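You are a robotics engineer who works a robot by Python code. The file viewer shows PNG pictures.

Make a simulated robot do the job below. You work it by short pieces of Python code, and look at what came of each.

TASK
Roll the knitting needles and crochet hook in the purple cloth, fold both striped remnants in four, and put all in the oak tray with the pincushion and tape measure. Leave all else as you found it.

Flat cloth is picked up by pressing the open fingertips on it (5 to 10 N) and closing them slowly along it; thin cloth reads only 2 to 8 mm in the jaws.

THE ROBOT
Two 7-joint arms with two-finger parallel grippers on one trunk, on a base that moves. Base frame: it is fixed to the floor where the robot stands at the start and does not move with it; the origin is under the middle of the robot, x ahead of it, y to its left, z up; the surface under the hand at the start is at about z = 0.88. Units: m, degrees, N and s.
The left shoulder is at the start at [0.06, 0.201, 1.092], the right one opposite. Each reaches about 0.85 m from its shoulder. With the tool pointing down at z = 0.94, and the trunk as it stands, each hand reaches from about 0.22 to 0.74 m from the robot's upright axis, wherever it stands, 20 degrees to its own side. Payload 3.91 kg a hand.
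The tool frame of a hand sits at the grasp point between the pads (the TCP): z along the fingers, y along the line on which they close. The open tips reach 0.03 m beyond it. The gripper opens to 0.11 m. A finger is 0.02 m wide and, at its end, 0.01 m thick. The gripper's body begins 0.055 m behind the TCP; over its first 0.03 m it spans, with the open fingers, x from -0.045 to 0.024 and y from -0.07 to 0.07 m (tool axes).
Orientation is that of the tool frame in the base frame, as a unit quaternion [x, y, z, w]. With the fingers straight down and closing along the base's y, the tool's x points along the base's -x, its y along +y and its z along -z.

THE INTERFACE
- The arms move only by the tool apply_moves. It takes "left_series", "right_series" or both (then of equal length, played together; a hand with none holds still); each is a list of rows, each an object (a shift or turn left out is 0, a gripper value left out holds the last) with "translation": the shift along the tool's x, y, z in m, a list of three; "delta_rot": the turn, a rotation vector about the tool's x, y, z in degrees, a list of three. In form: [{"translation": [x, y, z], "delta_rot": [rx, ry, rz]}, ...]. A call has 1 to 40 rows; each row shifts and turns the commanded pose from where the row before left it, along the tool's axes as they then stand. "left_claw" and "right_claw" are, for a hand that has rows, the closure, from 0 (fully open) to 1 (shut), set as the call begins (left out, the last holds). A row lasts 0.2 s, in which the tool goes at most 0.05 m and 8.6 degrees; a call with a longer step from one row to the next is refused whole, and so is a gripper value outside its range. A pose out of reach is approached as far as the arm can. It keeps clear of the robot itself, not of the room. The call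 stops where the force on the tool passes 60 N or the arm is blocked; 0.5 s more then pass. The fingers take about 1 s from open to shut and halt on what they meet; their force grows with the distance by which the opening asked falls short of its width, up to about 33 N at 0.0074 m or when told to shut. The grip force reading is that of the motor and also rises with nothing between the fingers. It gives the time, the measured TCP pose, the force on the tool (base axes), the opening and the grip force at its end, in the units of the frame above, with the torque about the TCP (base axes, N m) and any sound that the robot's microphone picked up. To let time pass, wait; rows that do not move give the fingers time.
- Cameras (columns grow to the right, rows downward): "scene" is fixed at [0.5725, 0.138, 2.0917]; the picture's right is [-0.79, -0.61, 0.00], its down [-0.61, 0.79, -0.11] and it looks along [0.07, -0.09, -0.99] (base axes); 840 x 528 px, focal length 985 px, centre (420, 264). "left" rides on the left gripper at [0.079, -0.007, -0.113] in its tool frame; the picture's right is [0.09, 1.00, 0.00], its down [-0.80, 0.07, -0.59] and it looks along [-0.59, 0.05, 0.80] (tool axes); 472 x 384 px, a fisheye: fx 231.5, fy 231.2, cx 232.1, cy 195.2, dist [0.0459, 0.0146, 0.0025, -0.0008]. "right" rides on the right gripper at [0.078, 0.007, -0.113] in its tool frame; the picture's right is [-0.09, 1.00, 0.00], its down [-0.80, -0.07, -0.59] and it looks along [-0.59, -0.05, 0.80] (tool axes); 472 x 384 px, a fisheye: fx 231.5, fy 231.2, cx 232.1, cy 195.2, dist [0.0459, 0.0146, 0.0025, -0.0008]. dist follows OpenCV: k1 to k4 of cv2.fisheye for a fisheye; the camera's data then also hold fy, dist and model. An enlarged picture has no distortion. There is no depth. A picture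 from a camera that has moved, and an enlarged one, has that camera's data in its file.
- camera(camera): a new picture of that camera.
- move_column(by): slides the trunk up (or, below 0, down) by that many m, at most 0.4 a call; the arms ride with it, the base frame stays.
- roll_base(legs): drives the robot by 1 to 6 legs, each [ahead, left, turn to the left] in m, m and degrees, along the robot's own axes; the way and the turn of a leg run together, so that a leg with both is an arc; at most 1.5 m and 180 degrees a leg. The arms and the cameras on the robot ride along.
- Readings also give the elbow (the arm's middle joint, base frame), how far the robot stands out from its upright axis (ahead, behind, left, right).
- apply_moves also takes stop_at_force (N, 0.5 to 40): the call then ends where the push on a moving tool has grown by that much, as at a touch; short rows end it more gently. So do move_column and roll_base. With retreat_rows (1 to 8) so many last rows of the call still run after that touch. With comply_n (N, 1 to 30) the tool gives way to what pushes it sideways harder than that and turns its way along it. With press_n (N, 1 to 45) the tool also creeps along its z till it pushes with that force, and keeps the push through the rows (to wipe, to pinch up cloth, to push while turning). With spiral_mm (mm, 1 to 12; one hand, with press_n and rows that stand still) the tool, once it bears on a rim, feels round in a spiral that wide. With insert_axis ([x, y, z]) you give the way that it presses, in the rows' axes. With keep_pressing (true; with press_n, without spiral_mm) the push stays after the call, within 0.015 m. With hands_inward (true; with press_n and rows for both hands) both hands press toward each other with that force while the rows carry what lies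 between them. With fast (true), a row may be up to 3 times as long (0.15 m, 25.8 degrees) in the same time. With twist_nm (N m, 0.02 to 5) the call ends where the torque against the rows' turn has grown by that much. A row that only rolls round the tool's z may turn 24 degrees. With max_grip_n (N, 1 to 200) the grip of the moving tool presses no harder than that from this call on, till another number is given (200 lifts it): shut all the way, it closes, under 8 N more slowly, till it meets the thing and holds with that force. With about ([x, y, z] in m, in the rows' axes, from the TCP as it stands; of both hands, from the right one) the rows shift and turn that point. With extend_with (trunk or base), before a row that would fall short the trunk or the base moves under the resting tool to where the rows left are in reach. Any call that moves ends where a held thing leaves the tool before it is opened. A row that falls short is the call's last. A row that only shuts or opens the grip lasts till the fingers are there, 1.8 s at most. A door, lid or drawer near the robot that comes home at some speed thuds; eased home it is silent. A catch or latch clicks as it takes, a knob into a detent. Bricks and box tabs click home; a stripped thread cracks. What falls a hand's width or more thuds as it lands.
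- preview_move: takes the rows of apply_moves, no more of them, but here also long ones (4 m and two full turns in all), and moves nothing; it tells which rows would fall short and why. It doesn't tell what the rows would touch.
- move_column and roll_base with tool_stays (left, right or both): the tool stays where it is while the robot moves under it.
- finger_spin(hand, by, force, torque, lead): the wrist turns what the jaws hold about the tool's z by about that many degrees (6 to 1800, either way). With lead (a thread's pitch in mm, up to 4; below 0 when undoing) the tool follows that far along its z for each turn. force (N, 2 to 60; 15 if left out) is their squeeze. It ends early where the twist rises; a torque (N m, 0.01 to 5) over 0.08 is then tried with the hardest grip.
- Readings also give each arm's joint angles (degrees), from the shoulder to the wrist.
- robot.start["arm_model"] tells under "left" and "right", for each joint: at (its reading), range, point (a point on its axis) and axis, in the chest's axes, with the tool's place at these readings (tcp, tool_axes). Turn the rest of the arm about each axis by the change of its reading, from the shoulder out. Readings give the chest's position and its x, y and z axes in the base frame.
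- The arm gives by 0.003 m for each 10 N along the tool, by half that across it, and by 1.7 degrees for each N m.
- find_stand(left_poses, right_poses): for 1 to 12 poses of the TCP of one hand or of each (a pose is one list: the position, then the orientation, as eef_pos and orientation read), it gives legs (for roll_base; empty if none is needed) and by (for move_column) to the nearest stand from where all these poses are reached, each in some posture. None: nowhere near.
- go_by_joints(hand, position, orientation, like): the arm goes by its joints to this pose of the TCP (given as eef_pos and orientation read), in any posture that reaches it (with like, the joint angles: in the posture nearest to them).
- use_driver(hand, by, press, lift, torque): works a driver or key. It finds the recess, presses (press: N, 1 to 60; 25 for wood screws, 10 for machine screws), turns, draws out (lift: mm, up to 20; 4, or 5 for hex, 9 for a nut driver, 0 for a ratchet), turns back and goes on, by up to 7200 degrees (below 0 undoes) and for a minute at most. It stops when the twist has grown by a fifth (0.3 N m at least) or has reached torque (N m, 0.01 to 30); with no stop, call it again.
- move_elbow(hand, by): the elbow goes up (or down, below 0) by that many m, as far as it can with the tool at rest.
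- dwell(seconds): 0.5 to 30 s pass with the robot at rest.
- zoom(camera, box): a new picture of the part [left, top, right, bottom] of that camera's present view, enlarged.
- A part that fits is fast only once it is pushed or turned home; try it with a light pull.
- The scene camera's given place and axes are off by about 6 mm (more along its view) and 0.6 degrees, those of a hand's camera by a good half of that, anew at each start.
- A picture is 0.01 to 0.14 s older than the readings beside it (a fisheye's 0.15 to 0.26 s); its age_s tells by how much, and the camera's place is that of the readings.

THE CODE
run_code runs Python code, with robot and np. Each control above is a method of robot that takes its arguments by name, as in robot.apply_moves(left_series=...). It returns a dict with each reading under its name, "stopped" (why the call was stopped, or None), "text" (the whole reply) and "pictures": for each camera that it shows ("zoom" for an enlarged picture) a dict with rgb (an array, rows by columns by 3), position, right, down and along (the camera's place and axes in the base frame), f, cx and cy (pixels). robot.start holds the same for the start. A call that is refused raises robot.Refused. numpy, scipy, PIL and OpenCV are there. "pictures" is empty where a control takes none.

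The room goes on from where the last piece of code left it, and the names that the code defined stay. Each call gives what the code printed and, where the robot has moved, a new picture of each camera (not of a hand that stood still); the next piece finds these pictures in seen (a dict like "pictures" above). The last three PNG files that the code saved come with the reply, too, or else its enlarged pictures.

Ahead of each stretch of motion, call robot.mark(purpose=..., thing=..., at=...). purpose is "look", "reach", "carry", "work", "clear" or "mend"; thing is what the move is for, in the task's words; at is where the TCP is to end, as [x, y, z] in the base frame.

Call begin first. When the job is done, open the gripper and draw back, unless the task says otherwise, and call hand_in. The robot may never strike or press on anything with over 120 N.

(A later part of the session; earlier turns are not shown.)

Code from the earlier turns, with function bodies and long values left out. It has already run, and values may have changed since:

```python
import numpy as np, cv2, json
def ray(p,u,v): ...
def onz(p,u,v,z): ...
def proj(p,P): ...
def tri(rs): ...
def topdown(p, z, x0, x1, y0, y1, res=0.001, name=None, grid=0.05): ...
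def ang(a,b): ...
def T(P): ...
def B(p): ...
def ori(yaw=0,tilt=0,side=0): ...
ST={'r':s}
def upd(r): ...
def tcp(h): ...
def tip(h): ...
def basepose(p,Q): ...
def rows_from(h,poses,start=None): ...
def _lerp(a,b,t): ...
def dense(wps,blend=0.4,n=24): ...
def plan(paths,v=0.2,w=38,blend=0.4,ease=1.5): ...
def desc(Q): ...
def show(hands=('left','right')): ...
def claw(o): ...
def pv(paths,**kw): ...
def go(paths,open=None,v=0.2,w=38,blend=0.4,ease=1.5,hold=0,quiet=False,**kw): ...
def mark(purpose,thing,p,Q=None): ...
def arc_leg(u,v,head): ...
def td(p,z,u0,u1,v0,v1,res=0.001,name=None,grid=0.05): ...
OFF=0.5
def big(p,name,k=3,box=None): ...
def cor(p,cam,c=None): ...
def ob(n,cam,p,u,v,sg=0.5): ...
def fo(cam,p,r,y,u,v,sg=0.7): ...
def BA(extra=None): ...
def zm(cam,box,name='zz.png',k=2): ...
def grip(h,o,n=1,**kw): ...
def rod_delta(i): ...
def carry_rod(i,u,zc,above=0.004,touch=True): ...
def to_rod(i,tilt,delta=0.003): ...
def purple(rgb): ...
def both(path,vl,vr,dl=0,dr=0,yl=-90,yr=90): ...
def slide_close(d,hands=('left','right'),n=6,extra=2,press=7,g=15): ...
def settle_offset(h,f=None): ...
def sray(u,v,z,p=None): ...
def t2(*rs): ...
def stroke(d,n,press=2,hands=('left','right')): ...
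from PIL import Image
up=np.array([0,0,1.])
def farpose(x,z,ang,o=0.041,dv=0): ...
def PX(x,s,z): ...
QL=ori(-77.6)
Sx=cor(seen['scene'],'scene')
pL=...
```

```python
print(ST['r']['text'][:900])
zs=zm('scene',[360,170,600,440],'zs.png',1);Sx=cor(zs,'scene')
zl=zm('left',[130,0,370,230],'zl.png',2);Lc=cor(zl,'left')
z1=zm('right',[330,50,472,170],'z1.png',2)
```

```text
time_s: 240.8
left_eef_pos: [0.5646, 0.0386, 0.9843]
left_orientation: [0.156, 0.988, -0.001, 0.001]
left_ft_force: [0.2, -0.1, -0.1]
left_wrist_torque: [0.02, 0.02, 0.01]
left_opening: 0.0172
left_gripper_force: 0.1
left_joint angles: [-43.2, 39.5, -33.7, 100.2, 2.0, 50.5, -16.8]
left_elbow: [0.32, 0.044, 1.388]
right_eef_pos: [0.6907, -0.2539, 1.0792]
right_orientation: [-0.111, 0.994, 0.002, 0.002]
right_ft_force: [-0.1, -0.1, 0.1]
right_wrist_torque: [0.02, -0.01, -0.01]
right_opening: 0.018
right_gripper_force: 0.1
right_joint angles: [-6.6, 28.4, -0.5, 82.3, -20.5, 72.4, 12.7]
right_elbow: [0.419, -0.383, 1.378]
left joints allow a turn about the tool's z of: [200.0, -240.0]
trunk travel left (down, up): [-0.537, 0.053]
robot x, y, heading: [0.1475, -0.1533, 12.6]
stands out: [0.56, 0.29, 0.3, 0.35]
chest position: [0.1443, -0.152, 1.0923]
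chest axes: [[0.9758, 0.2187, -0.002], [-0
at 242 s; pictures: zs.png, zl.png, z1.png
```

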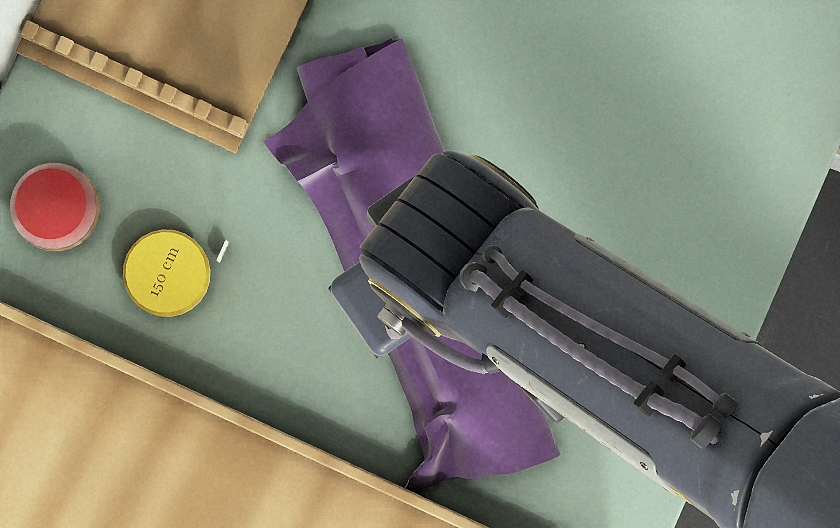

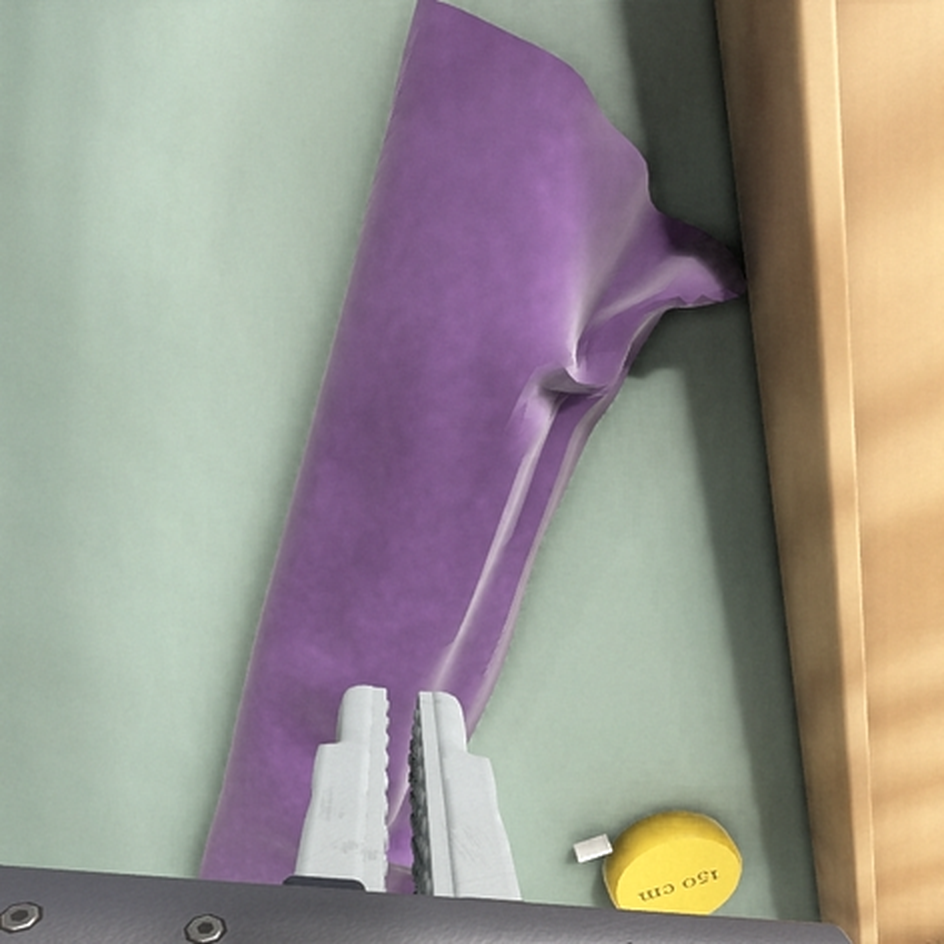

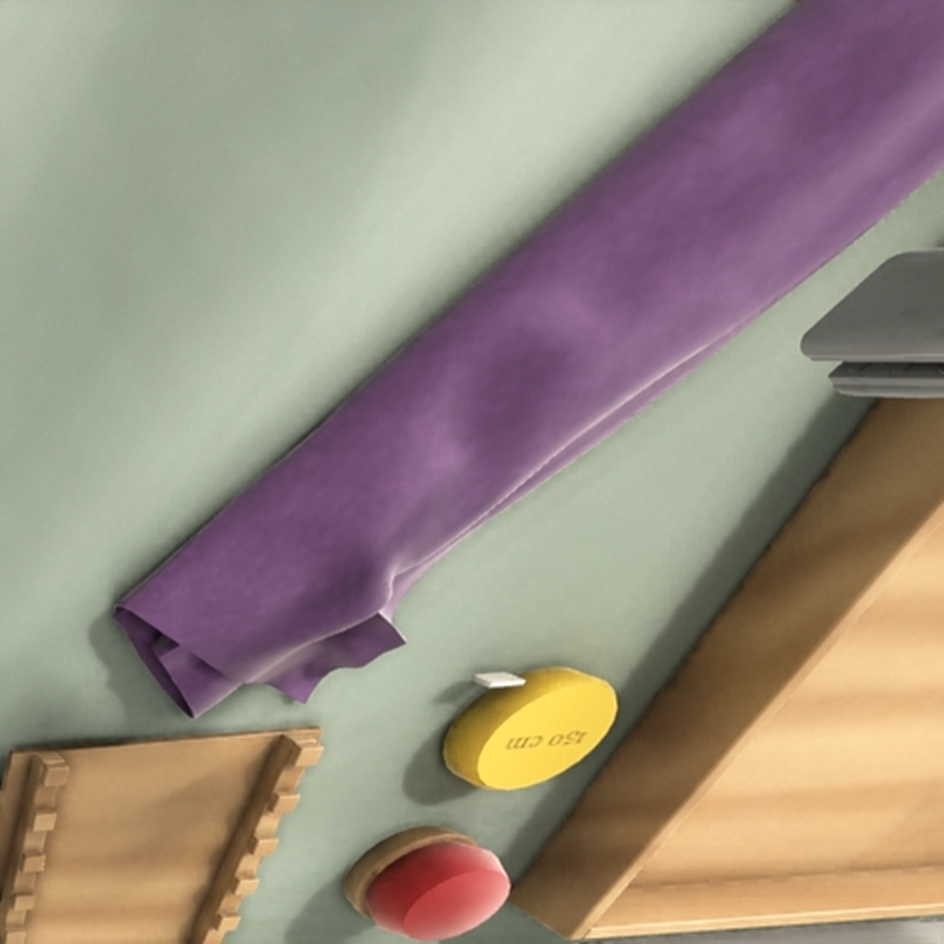

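```python
td(Sx,0.89,0.42,0.72,-0.26,0.06,res=0.0003,grid=0.02,name='ms.png');
td(Lc,0.89,0.42,0.72,-0.26,0.06,res=0.0003,grid=0.02,name='m.png');
td(cor(z1,'right'),0.89,0.42,0.72,-0.26,0.06,res=0.0003,grid=0.02,name='m1.png');
```

```text
at 242 s; pictures: ms.png, m.png, m1.png
```

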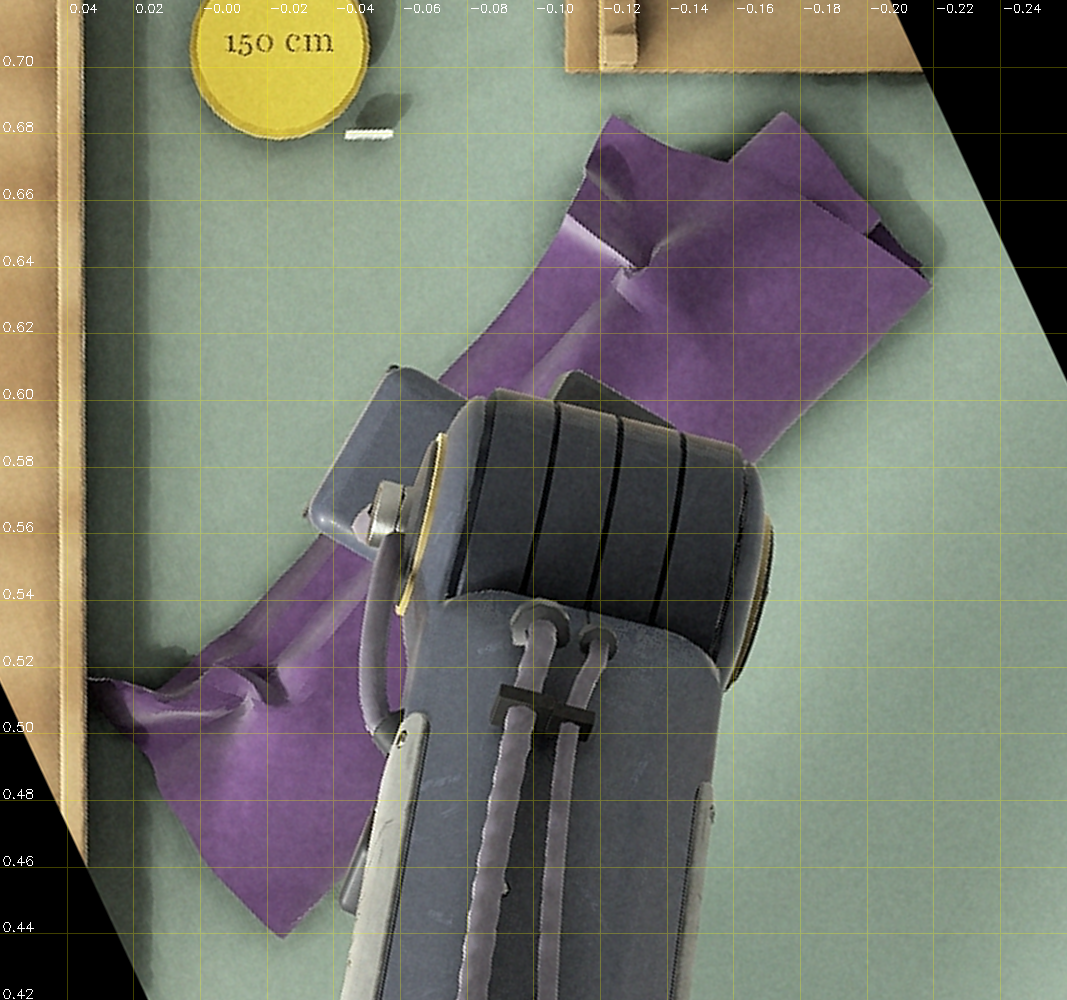

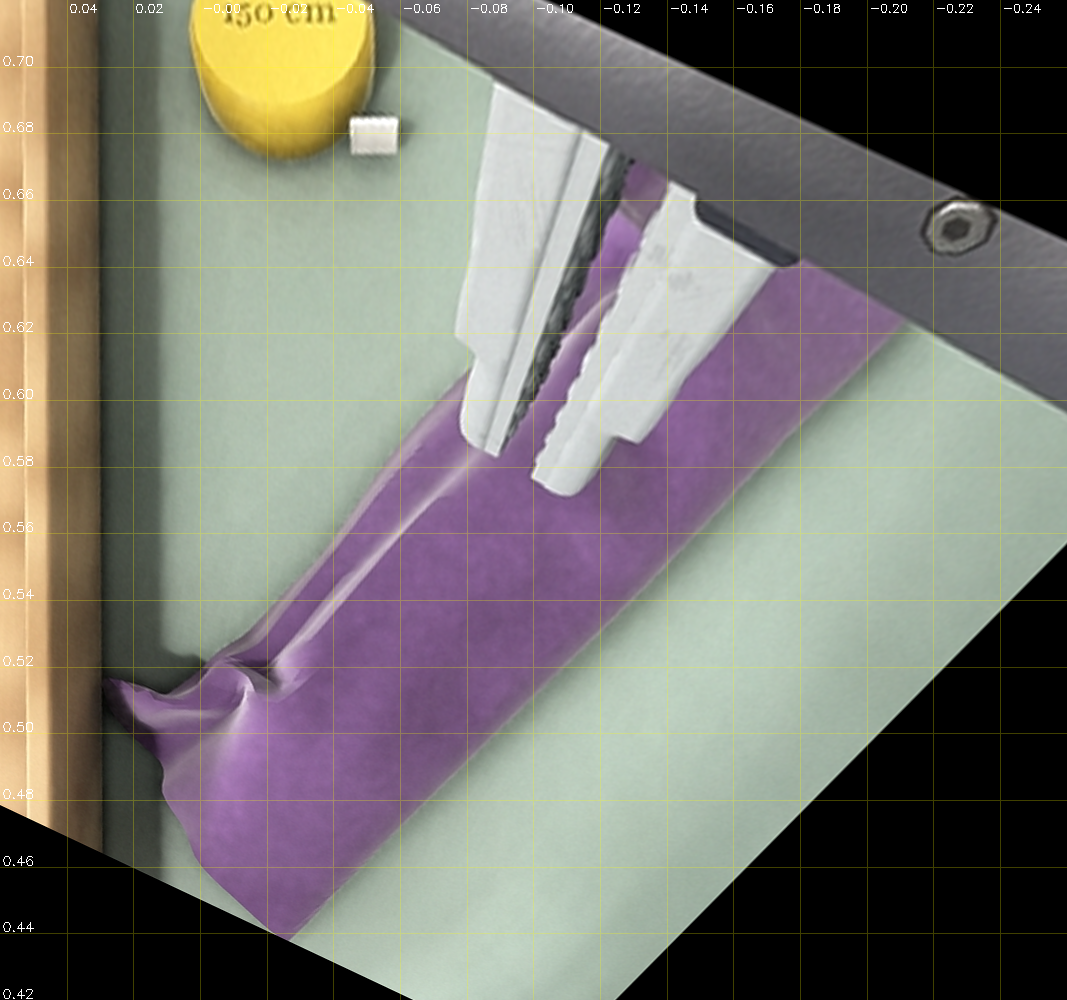

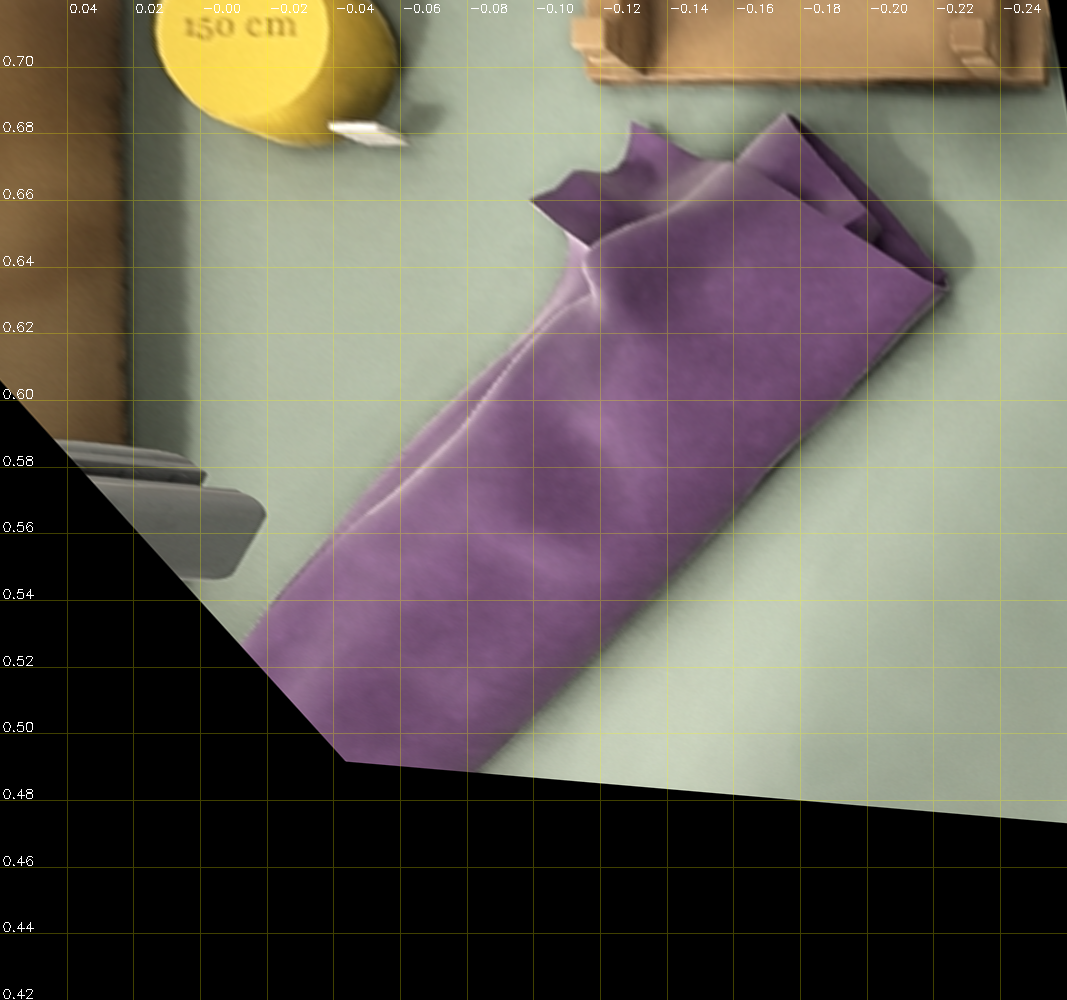

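```python
nr=np.array([1,1,0])/2**.5;ax=np.array([-1,1,0])/2**.5
O=0.292*nr-0.467*ax
QL=ori(-45)
mark('mend','purple roll',PX(0.033,0,0.8835),QL)
go({'left':[(PX(0.033,0,0.925),QL),(PX(0.033,0,0.8835),QL)]},open={'left':0.079},v=0.06,max_grip_n=30)
go({'left':[(PX(0.044,0,0.8835),QL)]},open={'left':0.033},v=0.012,hold=3,max_grip_n=6)
zl=zm('left',[110,0,370,230],'zl.png',2)
z1=zm('right',[330,50,472,170],'z1.png',2)
zs=zm('scene',[360,170,600,440],'zs.png',1)
```

```text
left tip [ 0.5597 -0.1005  0.8833] z[ 0.  0. -1.] x[-0.709  0.705  0.   ] open 0.0794 grip 0.0 F [ 0.1  0.3 -0.1] elb [ 0.36 -0.04  1.36] j [-36.9, 47.6, -26.7, 101.6, 0.4, 40.0, -28.1]
t 243.7 stopped: None
left tip [ 0.5683 -0.0928  0.8837] z[ 0.  0. -1.] x[-0.707  0.707  0.   ] open 0.0490 grip 6.7 F [-0.1 -0.2  1. ] elb [ 0.37 -0.04  1.36] j [-35.3, 47.8, -26.6, 100.2, 0.1, 40.8, -29.2]
t 248.3 stopped: None
at 248 s; pictures: scene, left, zl.png, z1.png, zs.png
```

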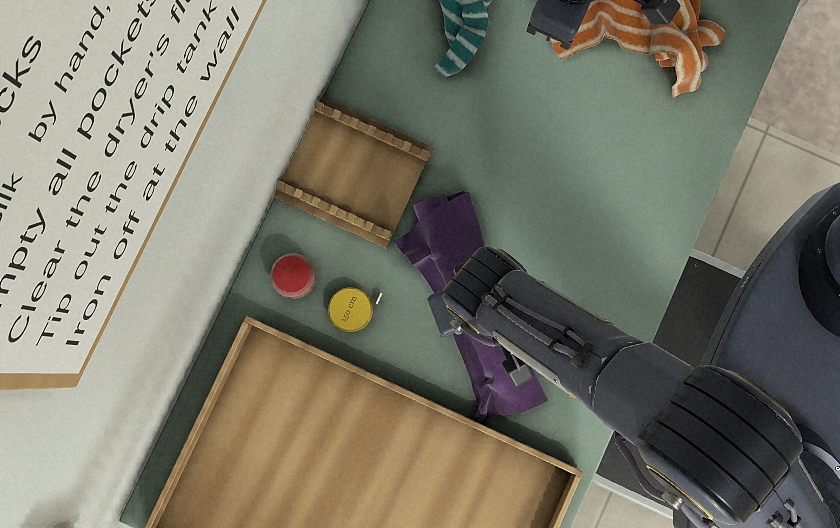

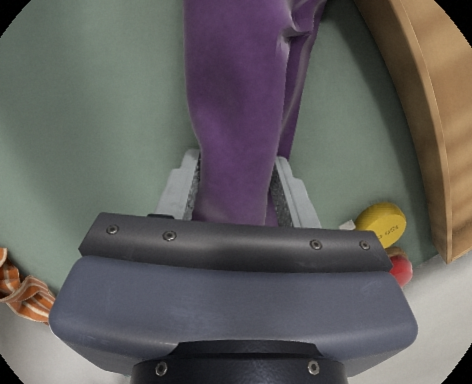

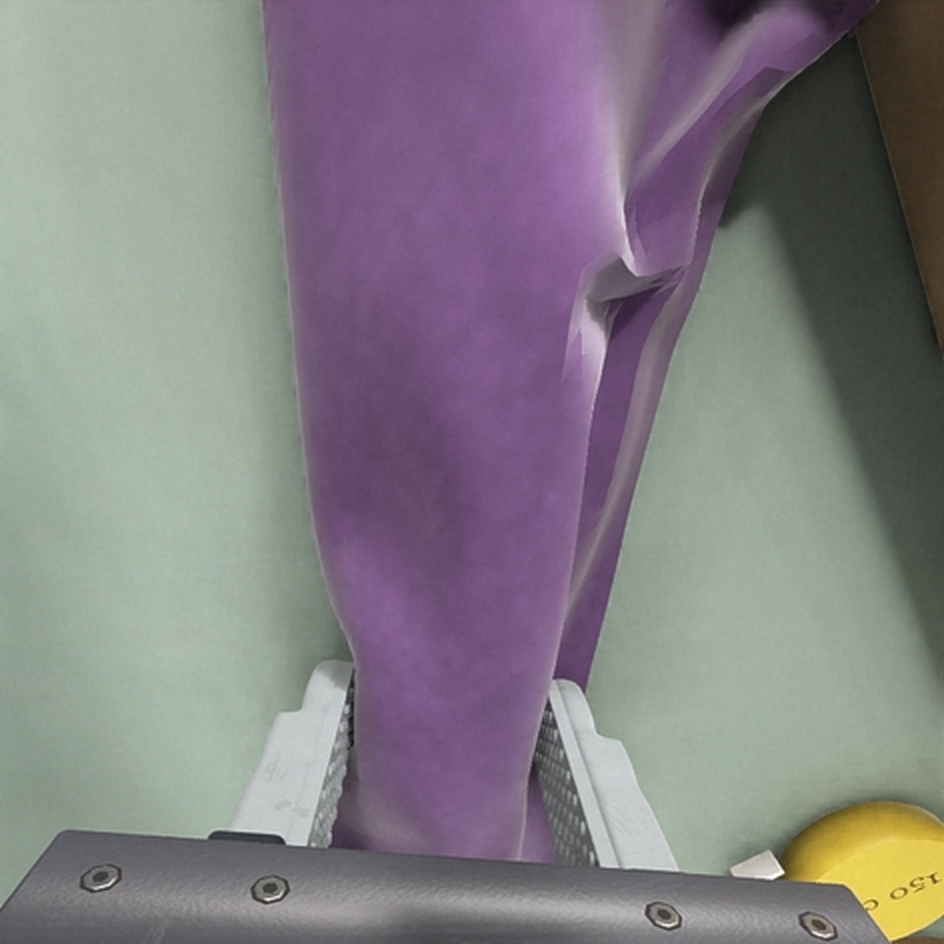

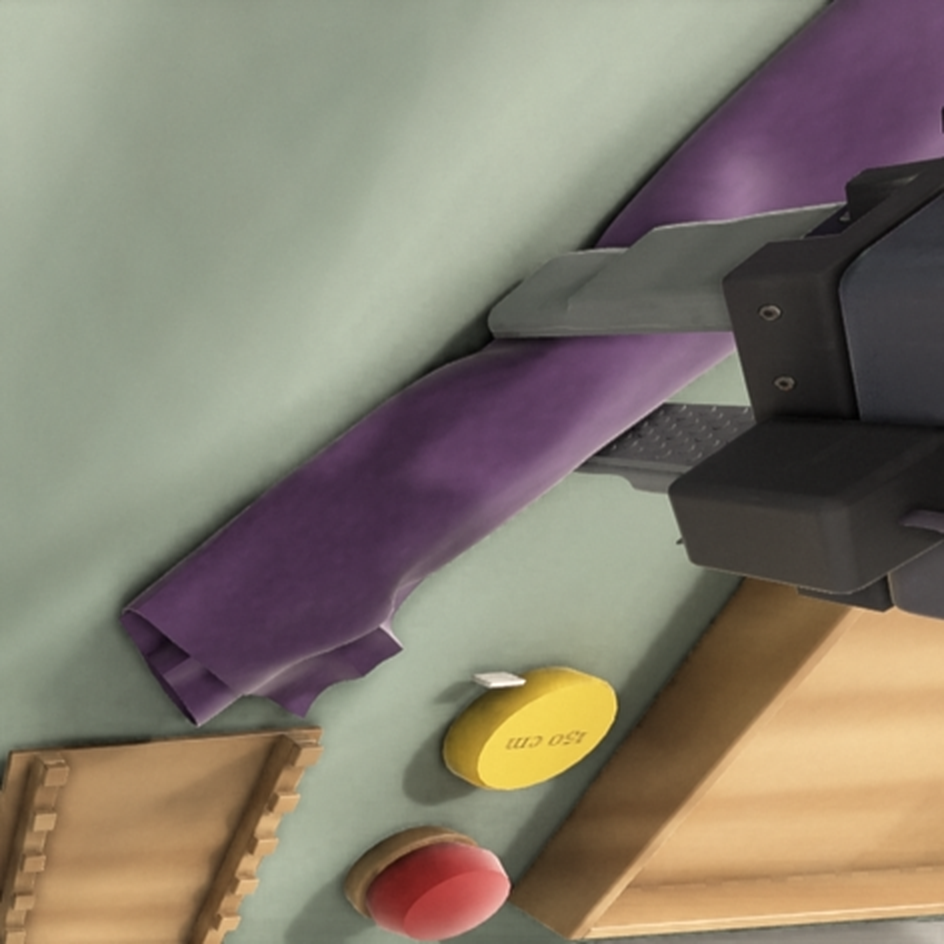

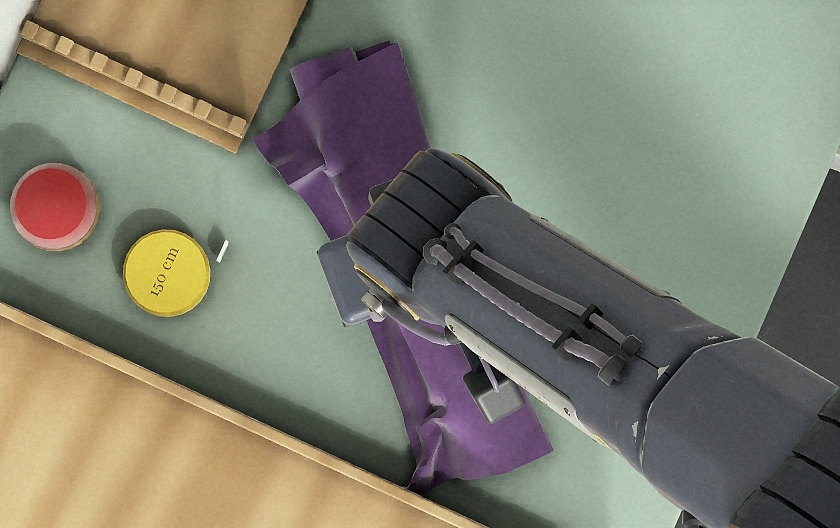

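```python
mark('clear','purple roll',PX(0.044,0,0.93),QL)
grip('left',0.062,max_grip_n=30)
QL=ori(35);QR=ori(45)
pL=[(PX(0.044,0.0,0.93),ori(-45)),(PX(0.055,0.05,0.945),ori(-5)),([0.508,-0.008,0.94],QL)]
pR=[([0.625,-0.34,1.02],ori(10)),([0.64,-0.22,0.97],ori(30)),([0.652,-0.122,0.94],QR)]
pv({'left':pL,'right':pR})
mark('mend','purple cloth',pR[-1][0],QR)
go({'left':pL,'right':pR},v=0.2,blend=0.3)
zl=zm('left',[150,50,330,220],'zl.png',2);zr=zm('right',[150,50,330,220],'zr.png',2)
zs=zm('scene',[360,170,600,440],'zs.png',1)
```

```text
left tip [ 0.5678 -0.0927  0.884 ] z[-0.003 -0.001 -1.   ] x[-0.707  0.707  0.001] open 0.0620 grip 0.0 F [-0.1  0.2 -0.2] elb [ 0.37 -0.04  1.36] j [-35.4, 47.7, -26.6, 100.2, 0.1, 40.9, -29.2]
t 249.1 stopped: None
rows 14 every row is in reach
left tip [ 0.5084 -0.0082  0.9388] z[ 0.001 -0.004 -1.   ] x[-0.82  -0.573  0.002] open 0.0620 grip 0.0 F [ 0.2  0.1 -0.2] elb [ 0.29 -0.04  1.4 ] j [-51.7, 37.2, -55.1, 114.8, 14.5, 43.5, 27.0]
right tip [ 0.6531 -0.1213  0.9408] z[ 0.002  0.001 -1.   ] x[-0.707 -0.708 -0.002] open 0.0180 grip 0.0 F [ 0.  -0.4 -0.1] elb [ 0.44 -0.32  1.29] j [-24.6, 61.6, 9.6, 62.2, -27.7, 69.4, -2.3]
t 252.9 stopped: None
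at 253 s; pictures: scene, right, left, zl.png, zr.png, zs.png
```

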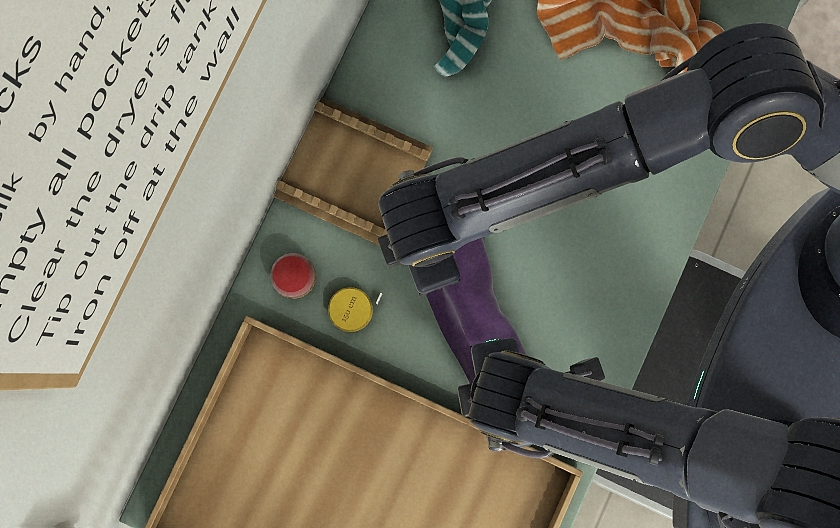

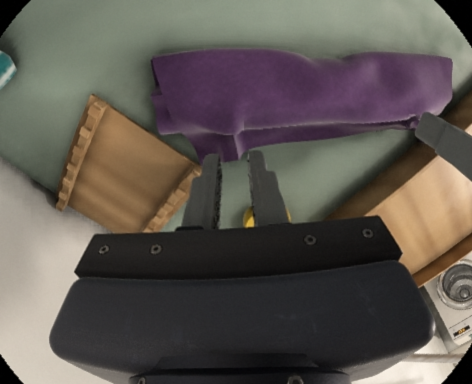

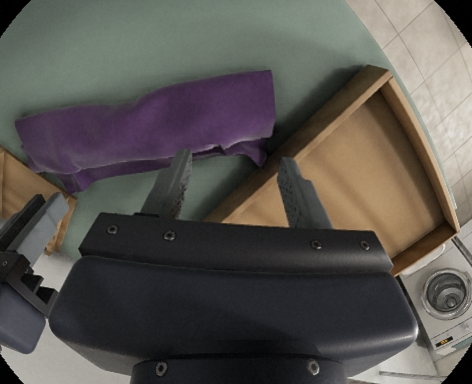

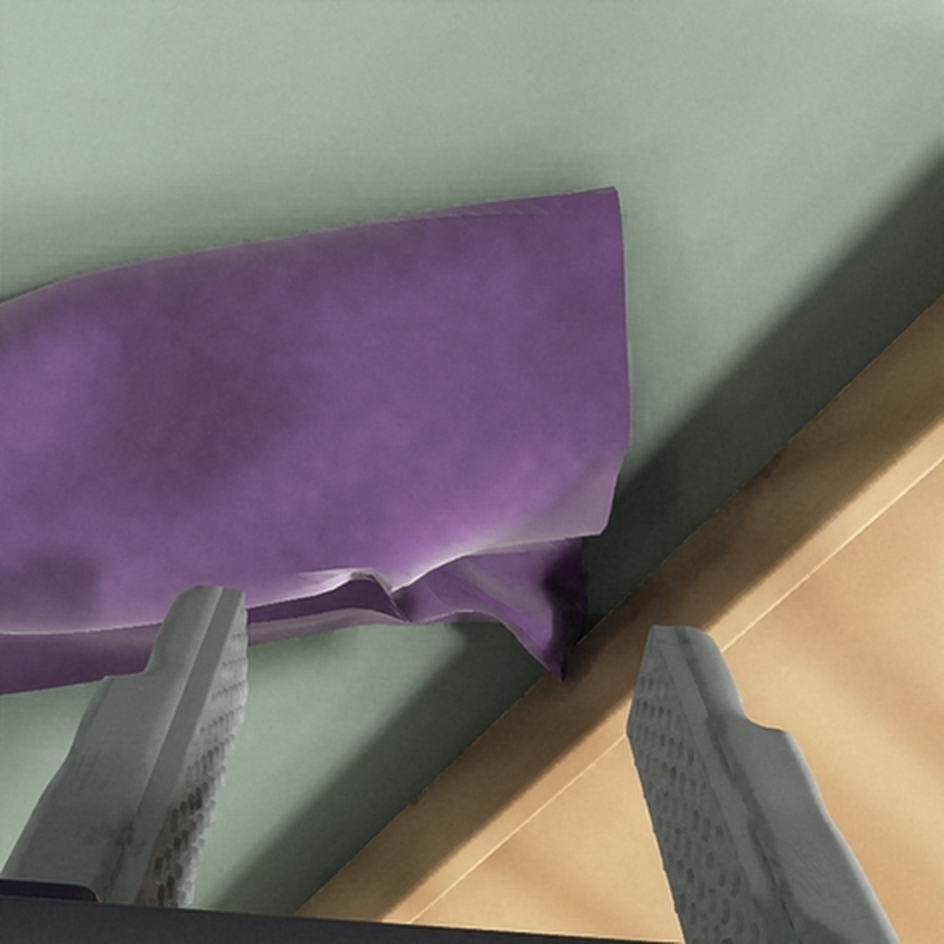

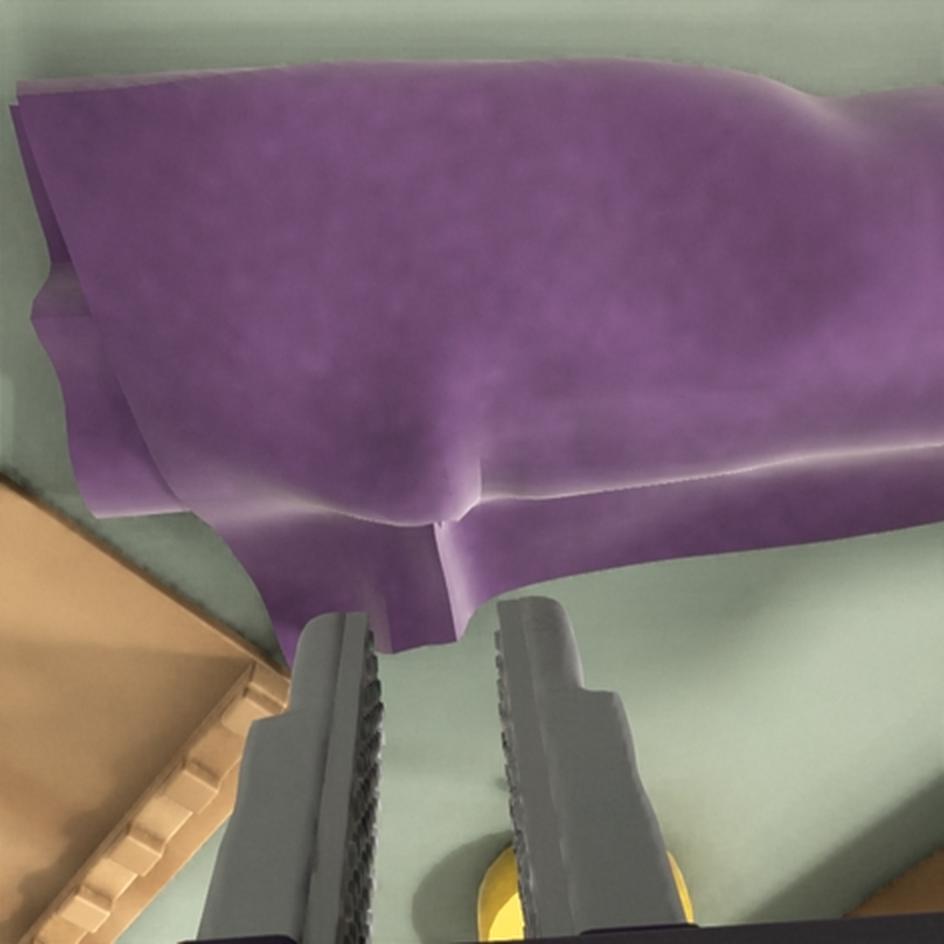

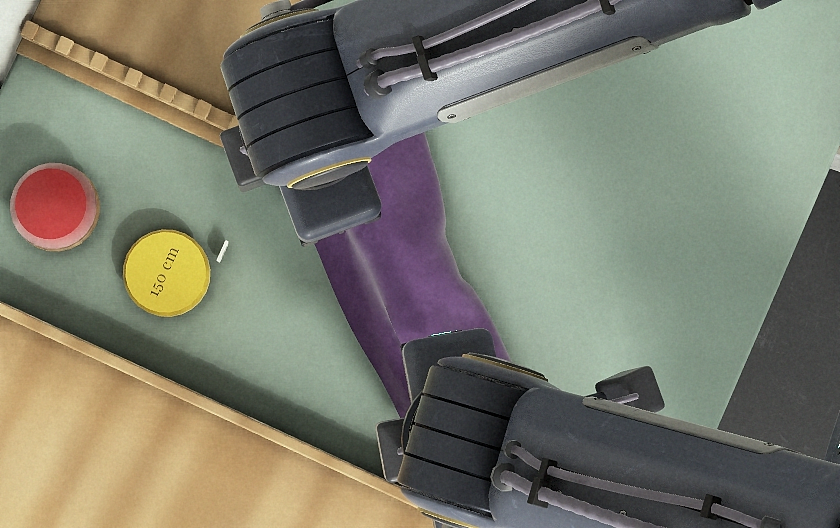

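```python
Lp=Lc; Lc=cor(zl,'left');Rc=cor(zr,'right')
S_prev=Sx; Sx=cor(zs,'scene')
td(Lc,0.888,0.46,0.57,-0.06,0.05,res=0.000125,grid=0.01,name='m.png');
td(Rc,0.888,0.60,0.71,-0.18,-0.07,res=0.000125,grid=0.01,name='m1.png');
td(Sx,0.89,0.42,0.72,-0.26,0.06,res=0.0003,grid=0.02,name='ms.png');
print(T(Lc['position']),T(Rc['position']))
```

```text
[ 0.4469 -0.0634  1.084 ] [ 0.5929 -0.1737  1.0804]
at 253 s; pictures: m.png, m1.png, ms.png
```

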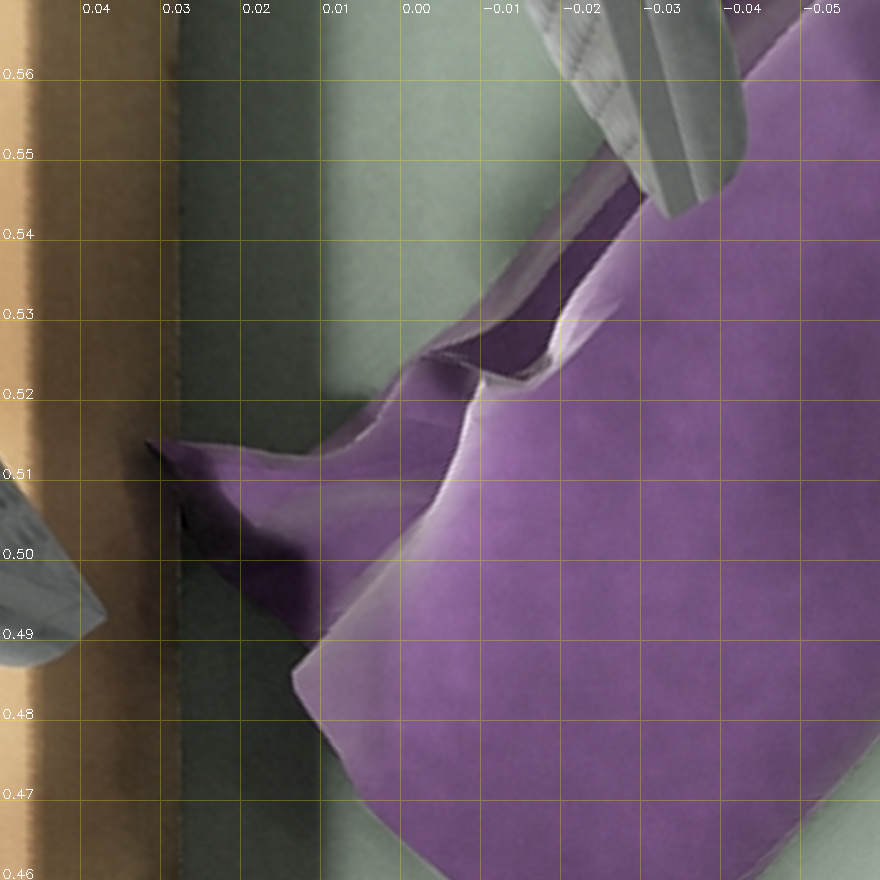

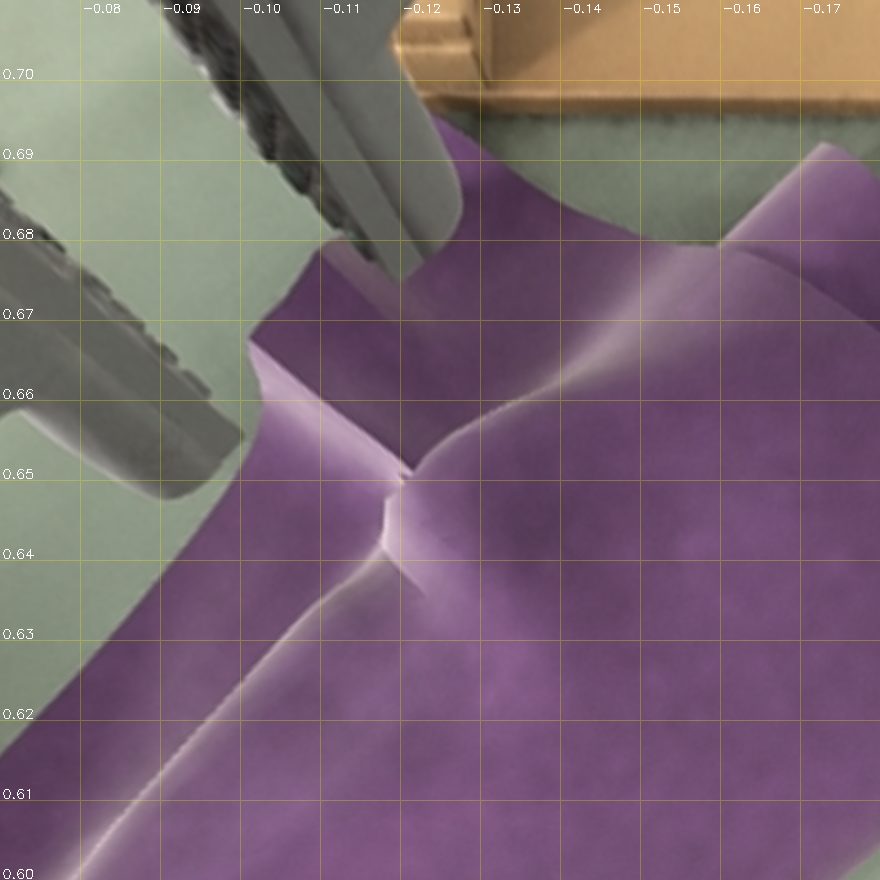

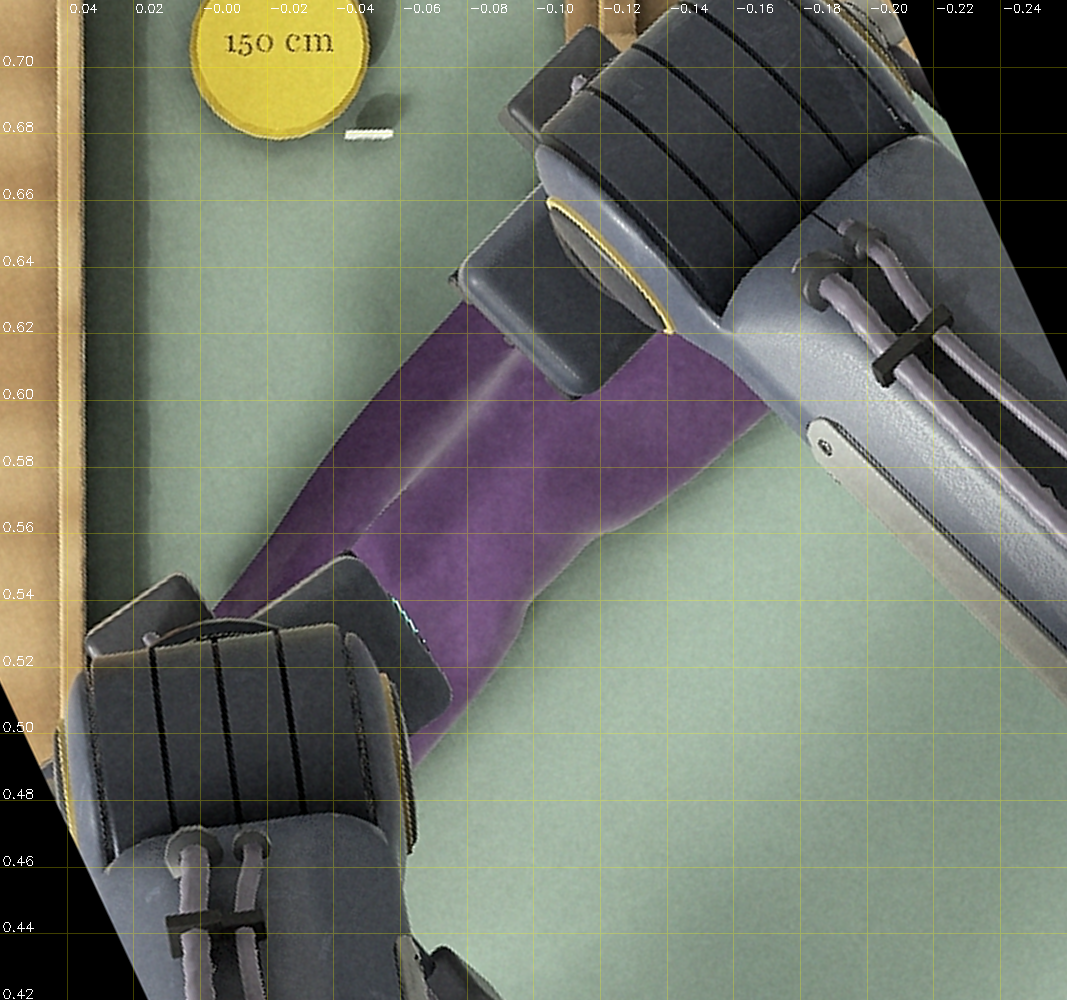

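```python
QL=ori(45)
mark('mend','purple cloth',[0.659,-0.111,0.882],QR)
go({'left':[([0.523,-0.003,0.925],QL),([0.523,-0.003,0.882],QL)],'right':[([0.659,-0.111,0.92],QR),([0.659,-0.111,0.8825],QR)]},open={'left':0.024,'right':0.024},v=0.05,max_grip_n=30)
grip(['left','right'],0.0,max_grip_n=15)
zl=zm('left',[150,50,330,220],'zl.png',2);zr=zm('right',[150,50,330,220],'zr.png',2)
```

```text
left tip [ 0.5232 -0.0028  0.8827] z[-0.003  0.003 -1.   ] x[-0.707 -0.708 -0.   ] open 0.0240 grip 0.1 F [0.2 0.4 0.7] elb [ 0.34 -0.05  1.37] j [-42.9, 45.9, -49.6, 113.3, 22.1, 36.3, 30.0]
right tip [ 0.6591 -0.1107  0.8819] z[ 0.  0. -1.] x[-0.707 -0.708  0.   ] open 0.0240 grip 0.1 F [ 0.1 -0.   0.8] elb [ 0.45 -0.3   1.25] j [-24.0, 68.4, 8.4, 60.6, -28.6, 64.2, -1.7]
t 255.0 stopped: None
left tip [ 0.5235 -0.0031  0.8826] z[ 0.     0.006 -1.   ] x[-0.707 -0.708 -0.005] open 0.0017 grip 15.4 F [ 0.6 -0.  -0.1] elb [ 0.34 -0.05  1.37] j [-43.0, 45.9, -49.6, 113.5, 22.1, 36.0, 30.1]
right tip [ 0.6585 -0.1107  0.8819] z[-0.008 -0.    -1.   ] x[-0.707 -0.708  0.006] open 0.0018 grip 17.1 F [-0.3  0.3  1.1] elb [ 0.45 -0.3   1.25] j [-24.0, 68.5, 8.5, 60.2, -28.4, 64.7, -1.9]
t 257.1 stopped: None
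at 257 s; pictures: scene, right, left, zl.png, zr.png
```

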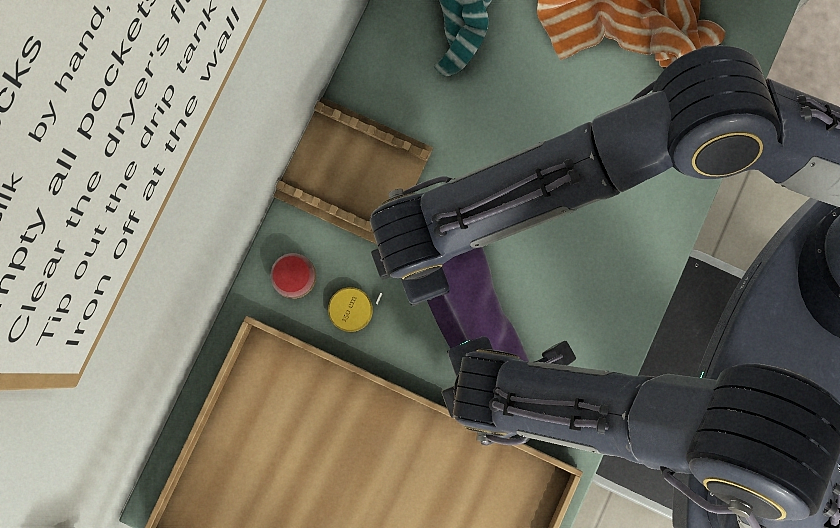

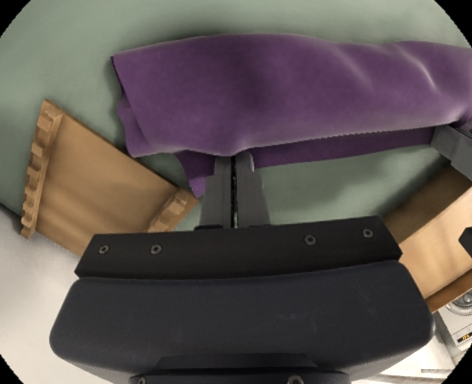

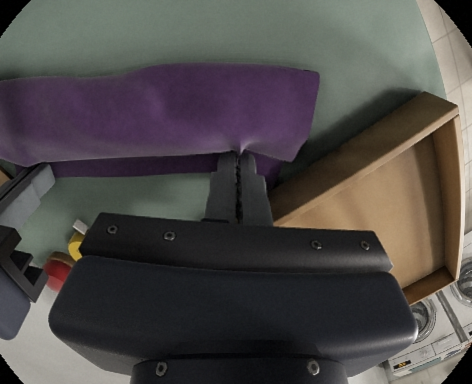

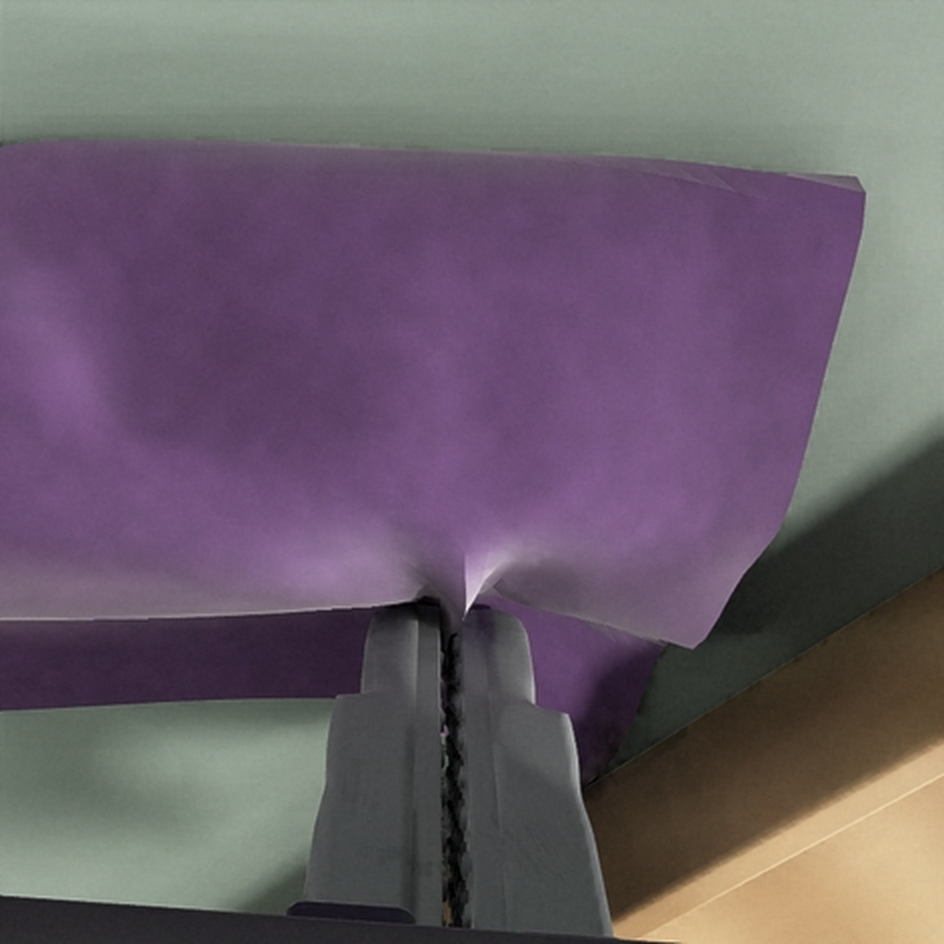

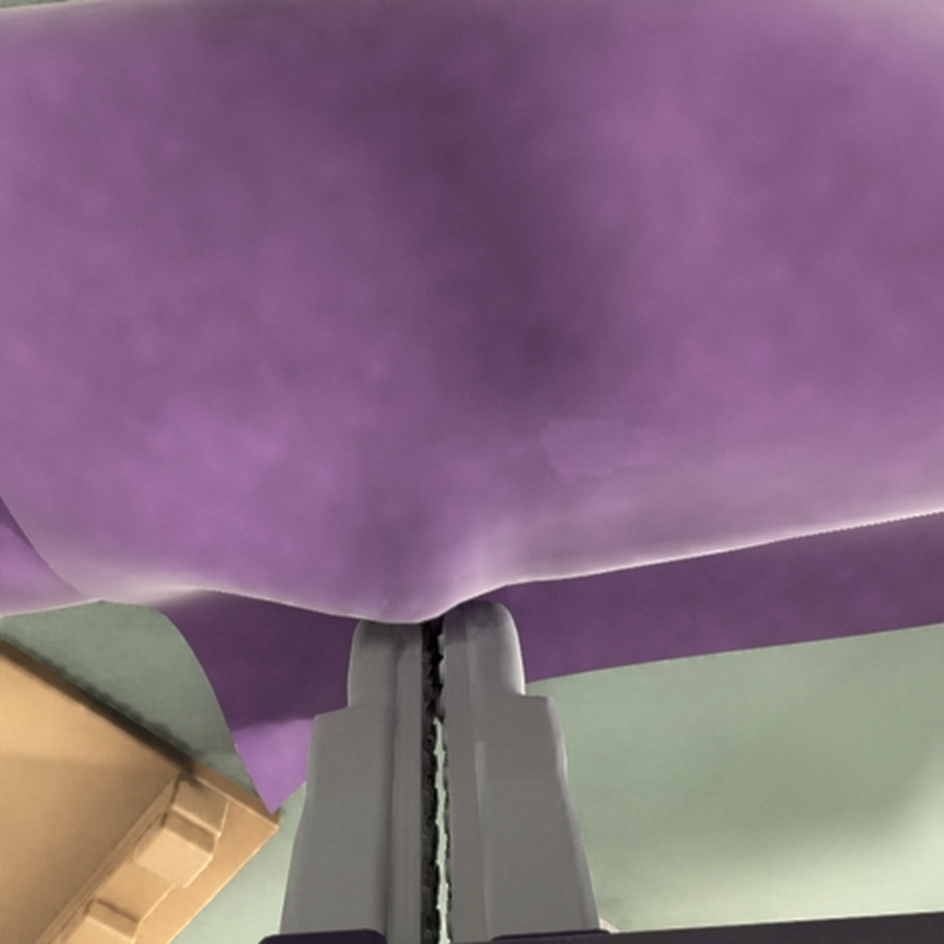

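```python
def xs(p): d=np.array(p)-O; return round(float(d@nr),4),round(float(d@ax),4),round(float(p[2]),4)
def tdx(pic,z,name,x0=-0.02,x1=0.15,s0=-0.16,s1=0.16,res=0.00025):
    X,S_=np.meshgrid(np.arange(x1,x0,-res),np.arange(s1,s0,-res),indexing='ij')
    P=O+X[...,None]*nr+S_[...,None]*ax+z*up
    uv=proj(pic,B(P))
    im=cv2.remap(pic['rgb'],(uv[...,0]-OFF).astype(np.float32),(uv[...,1]-OFF).astype(np.float32),cv2.INTER_CUBIC).copy()
    ov=im.copy()
    for x in np.arange(np.ceil(x0/0.02)*0.02,x1,0.02): r_=int(round((x1-x)/res));cv2.line(ov,(0,r_),(im.shape[1],r_),(255,255,0),1)
    for y in np.arange(np.ceil(s0/0.02)*0.02,s1,0.02): c=int(round((s1-y)/res));cv2.line(ov,(c,0),(c,im.shape[0]),(255,255,0),1)
    im=cv2.addWeighted(ov,0.25,im,0.75,0)
    for x in np.arange(np.ceil(x0/0.02)*0.02,x1,0.02): cv2.putText(im,'%.2f'%x,(2,int(round((x1-x)/res))-2),0,0.45,(255,255,255),1)
    for y in np.arange(np.ceil(s0/0.02)*0.02,s1,0.02): cv2.putText(im,'%.2f'%y,(int(round((s1-y)/res))+2,12),0,0.4,(255,255,255),1)
    if name: Image.fromarray(im).save(name)
    return im
Lb=cor(seen['left'],'left');Rb=cor(seen['right'],'right')
xl,sl,_=xs(tip('left')[0]);xr,sr,_=xs(tip('right')[0]);print(xl,sl,xr,sr)
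mark('mend','purple cloth',PX(xr+0.026,sr,0.925),QR)
go({'left':[(PX(xl+0.006,sl,0.918),QL),(PX(xl+0.030,sl-0.003,0.928),QL)],'right':[(PX(xr+0.008,sr,0.912),QR),(PX(xr+0.028,sr-0.002,0.925),QR)]},v=0.05)
La=cor(robot.camera(camera='left')['pictures']['left'],'left');Ra=cor(robot.camera(camera='right')['pictures']['right'],'right')
def two(L,Rr): 
    a=tdx(L,0.888,None);b=tdx(Rr,0.888,None);n=a.shape[1]//2
    return np.hstack([a[:,:n],b[:,n:]])
Image.fromarray(np.vstack([two(Lb,Rb),two(La,Ra)])).save('m.png')
```

```text
0.076 0.0947 0.0953 -0.077
left tip [0.546  0.0164 0.9276] z[ 0.006 -0.005 -1.   ] x[-0.707 -0.708 -0.001] open 0.0017 grip 15.7 F [ 0.6 -0.5 -0.3] elb [ 0.33 -0.04  1.38] j [-43.8, 41.6, -53.9, 107.8, 18.0, 44.9, 30.5]
right tip [ 0.6797 -0.0928  0.9249] z[ 0.007 -0.002 -1.   ] x[-0.707 -0.708 -0.003] open 0.0018 grip 17.3 F [-0.6  0.2  0.1] elb [ 0.45 -0.29  1.25] j [-26.4, 69.8, 9.1, 49.7, -27.4, 73.0, -3.9]
t 259.2 stopped: None
at 260 s; pictures: scene, right, left, m.png
```

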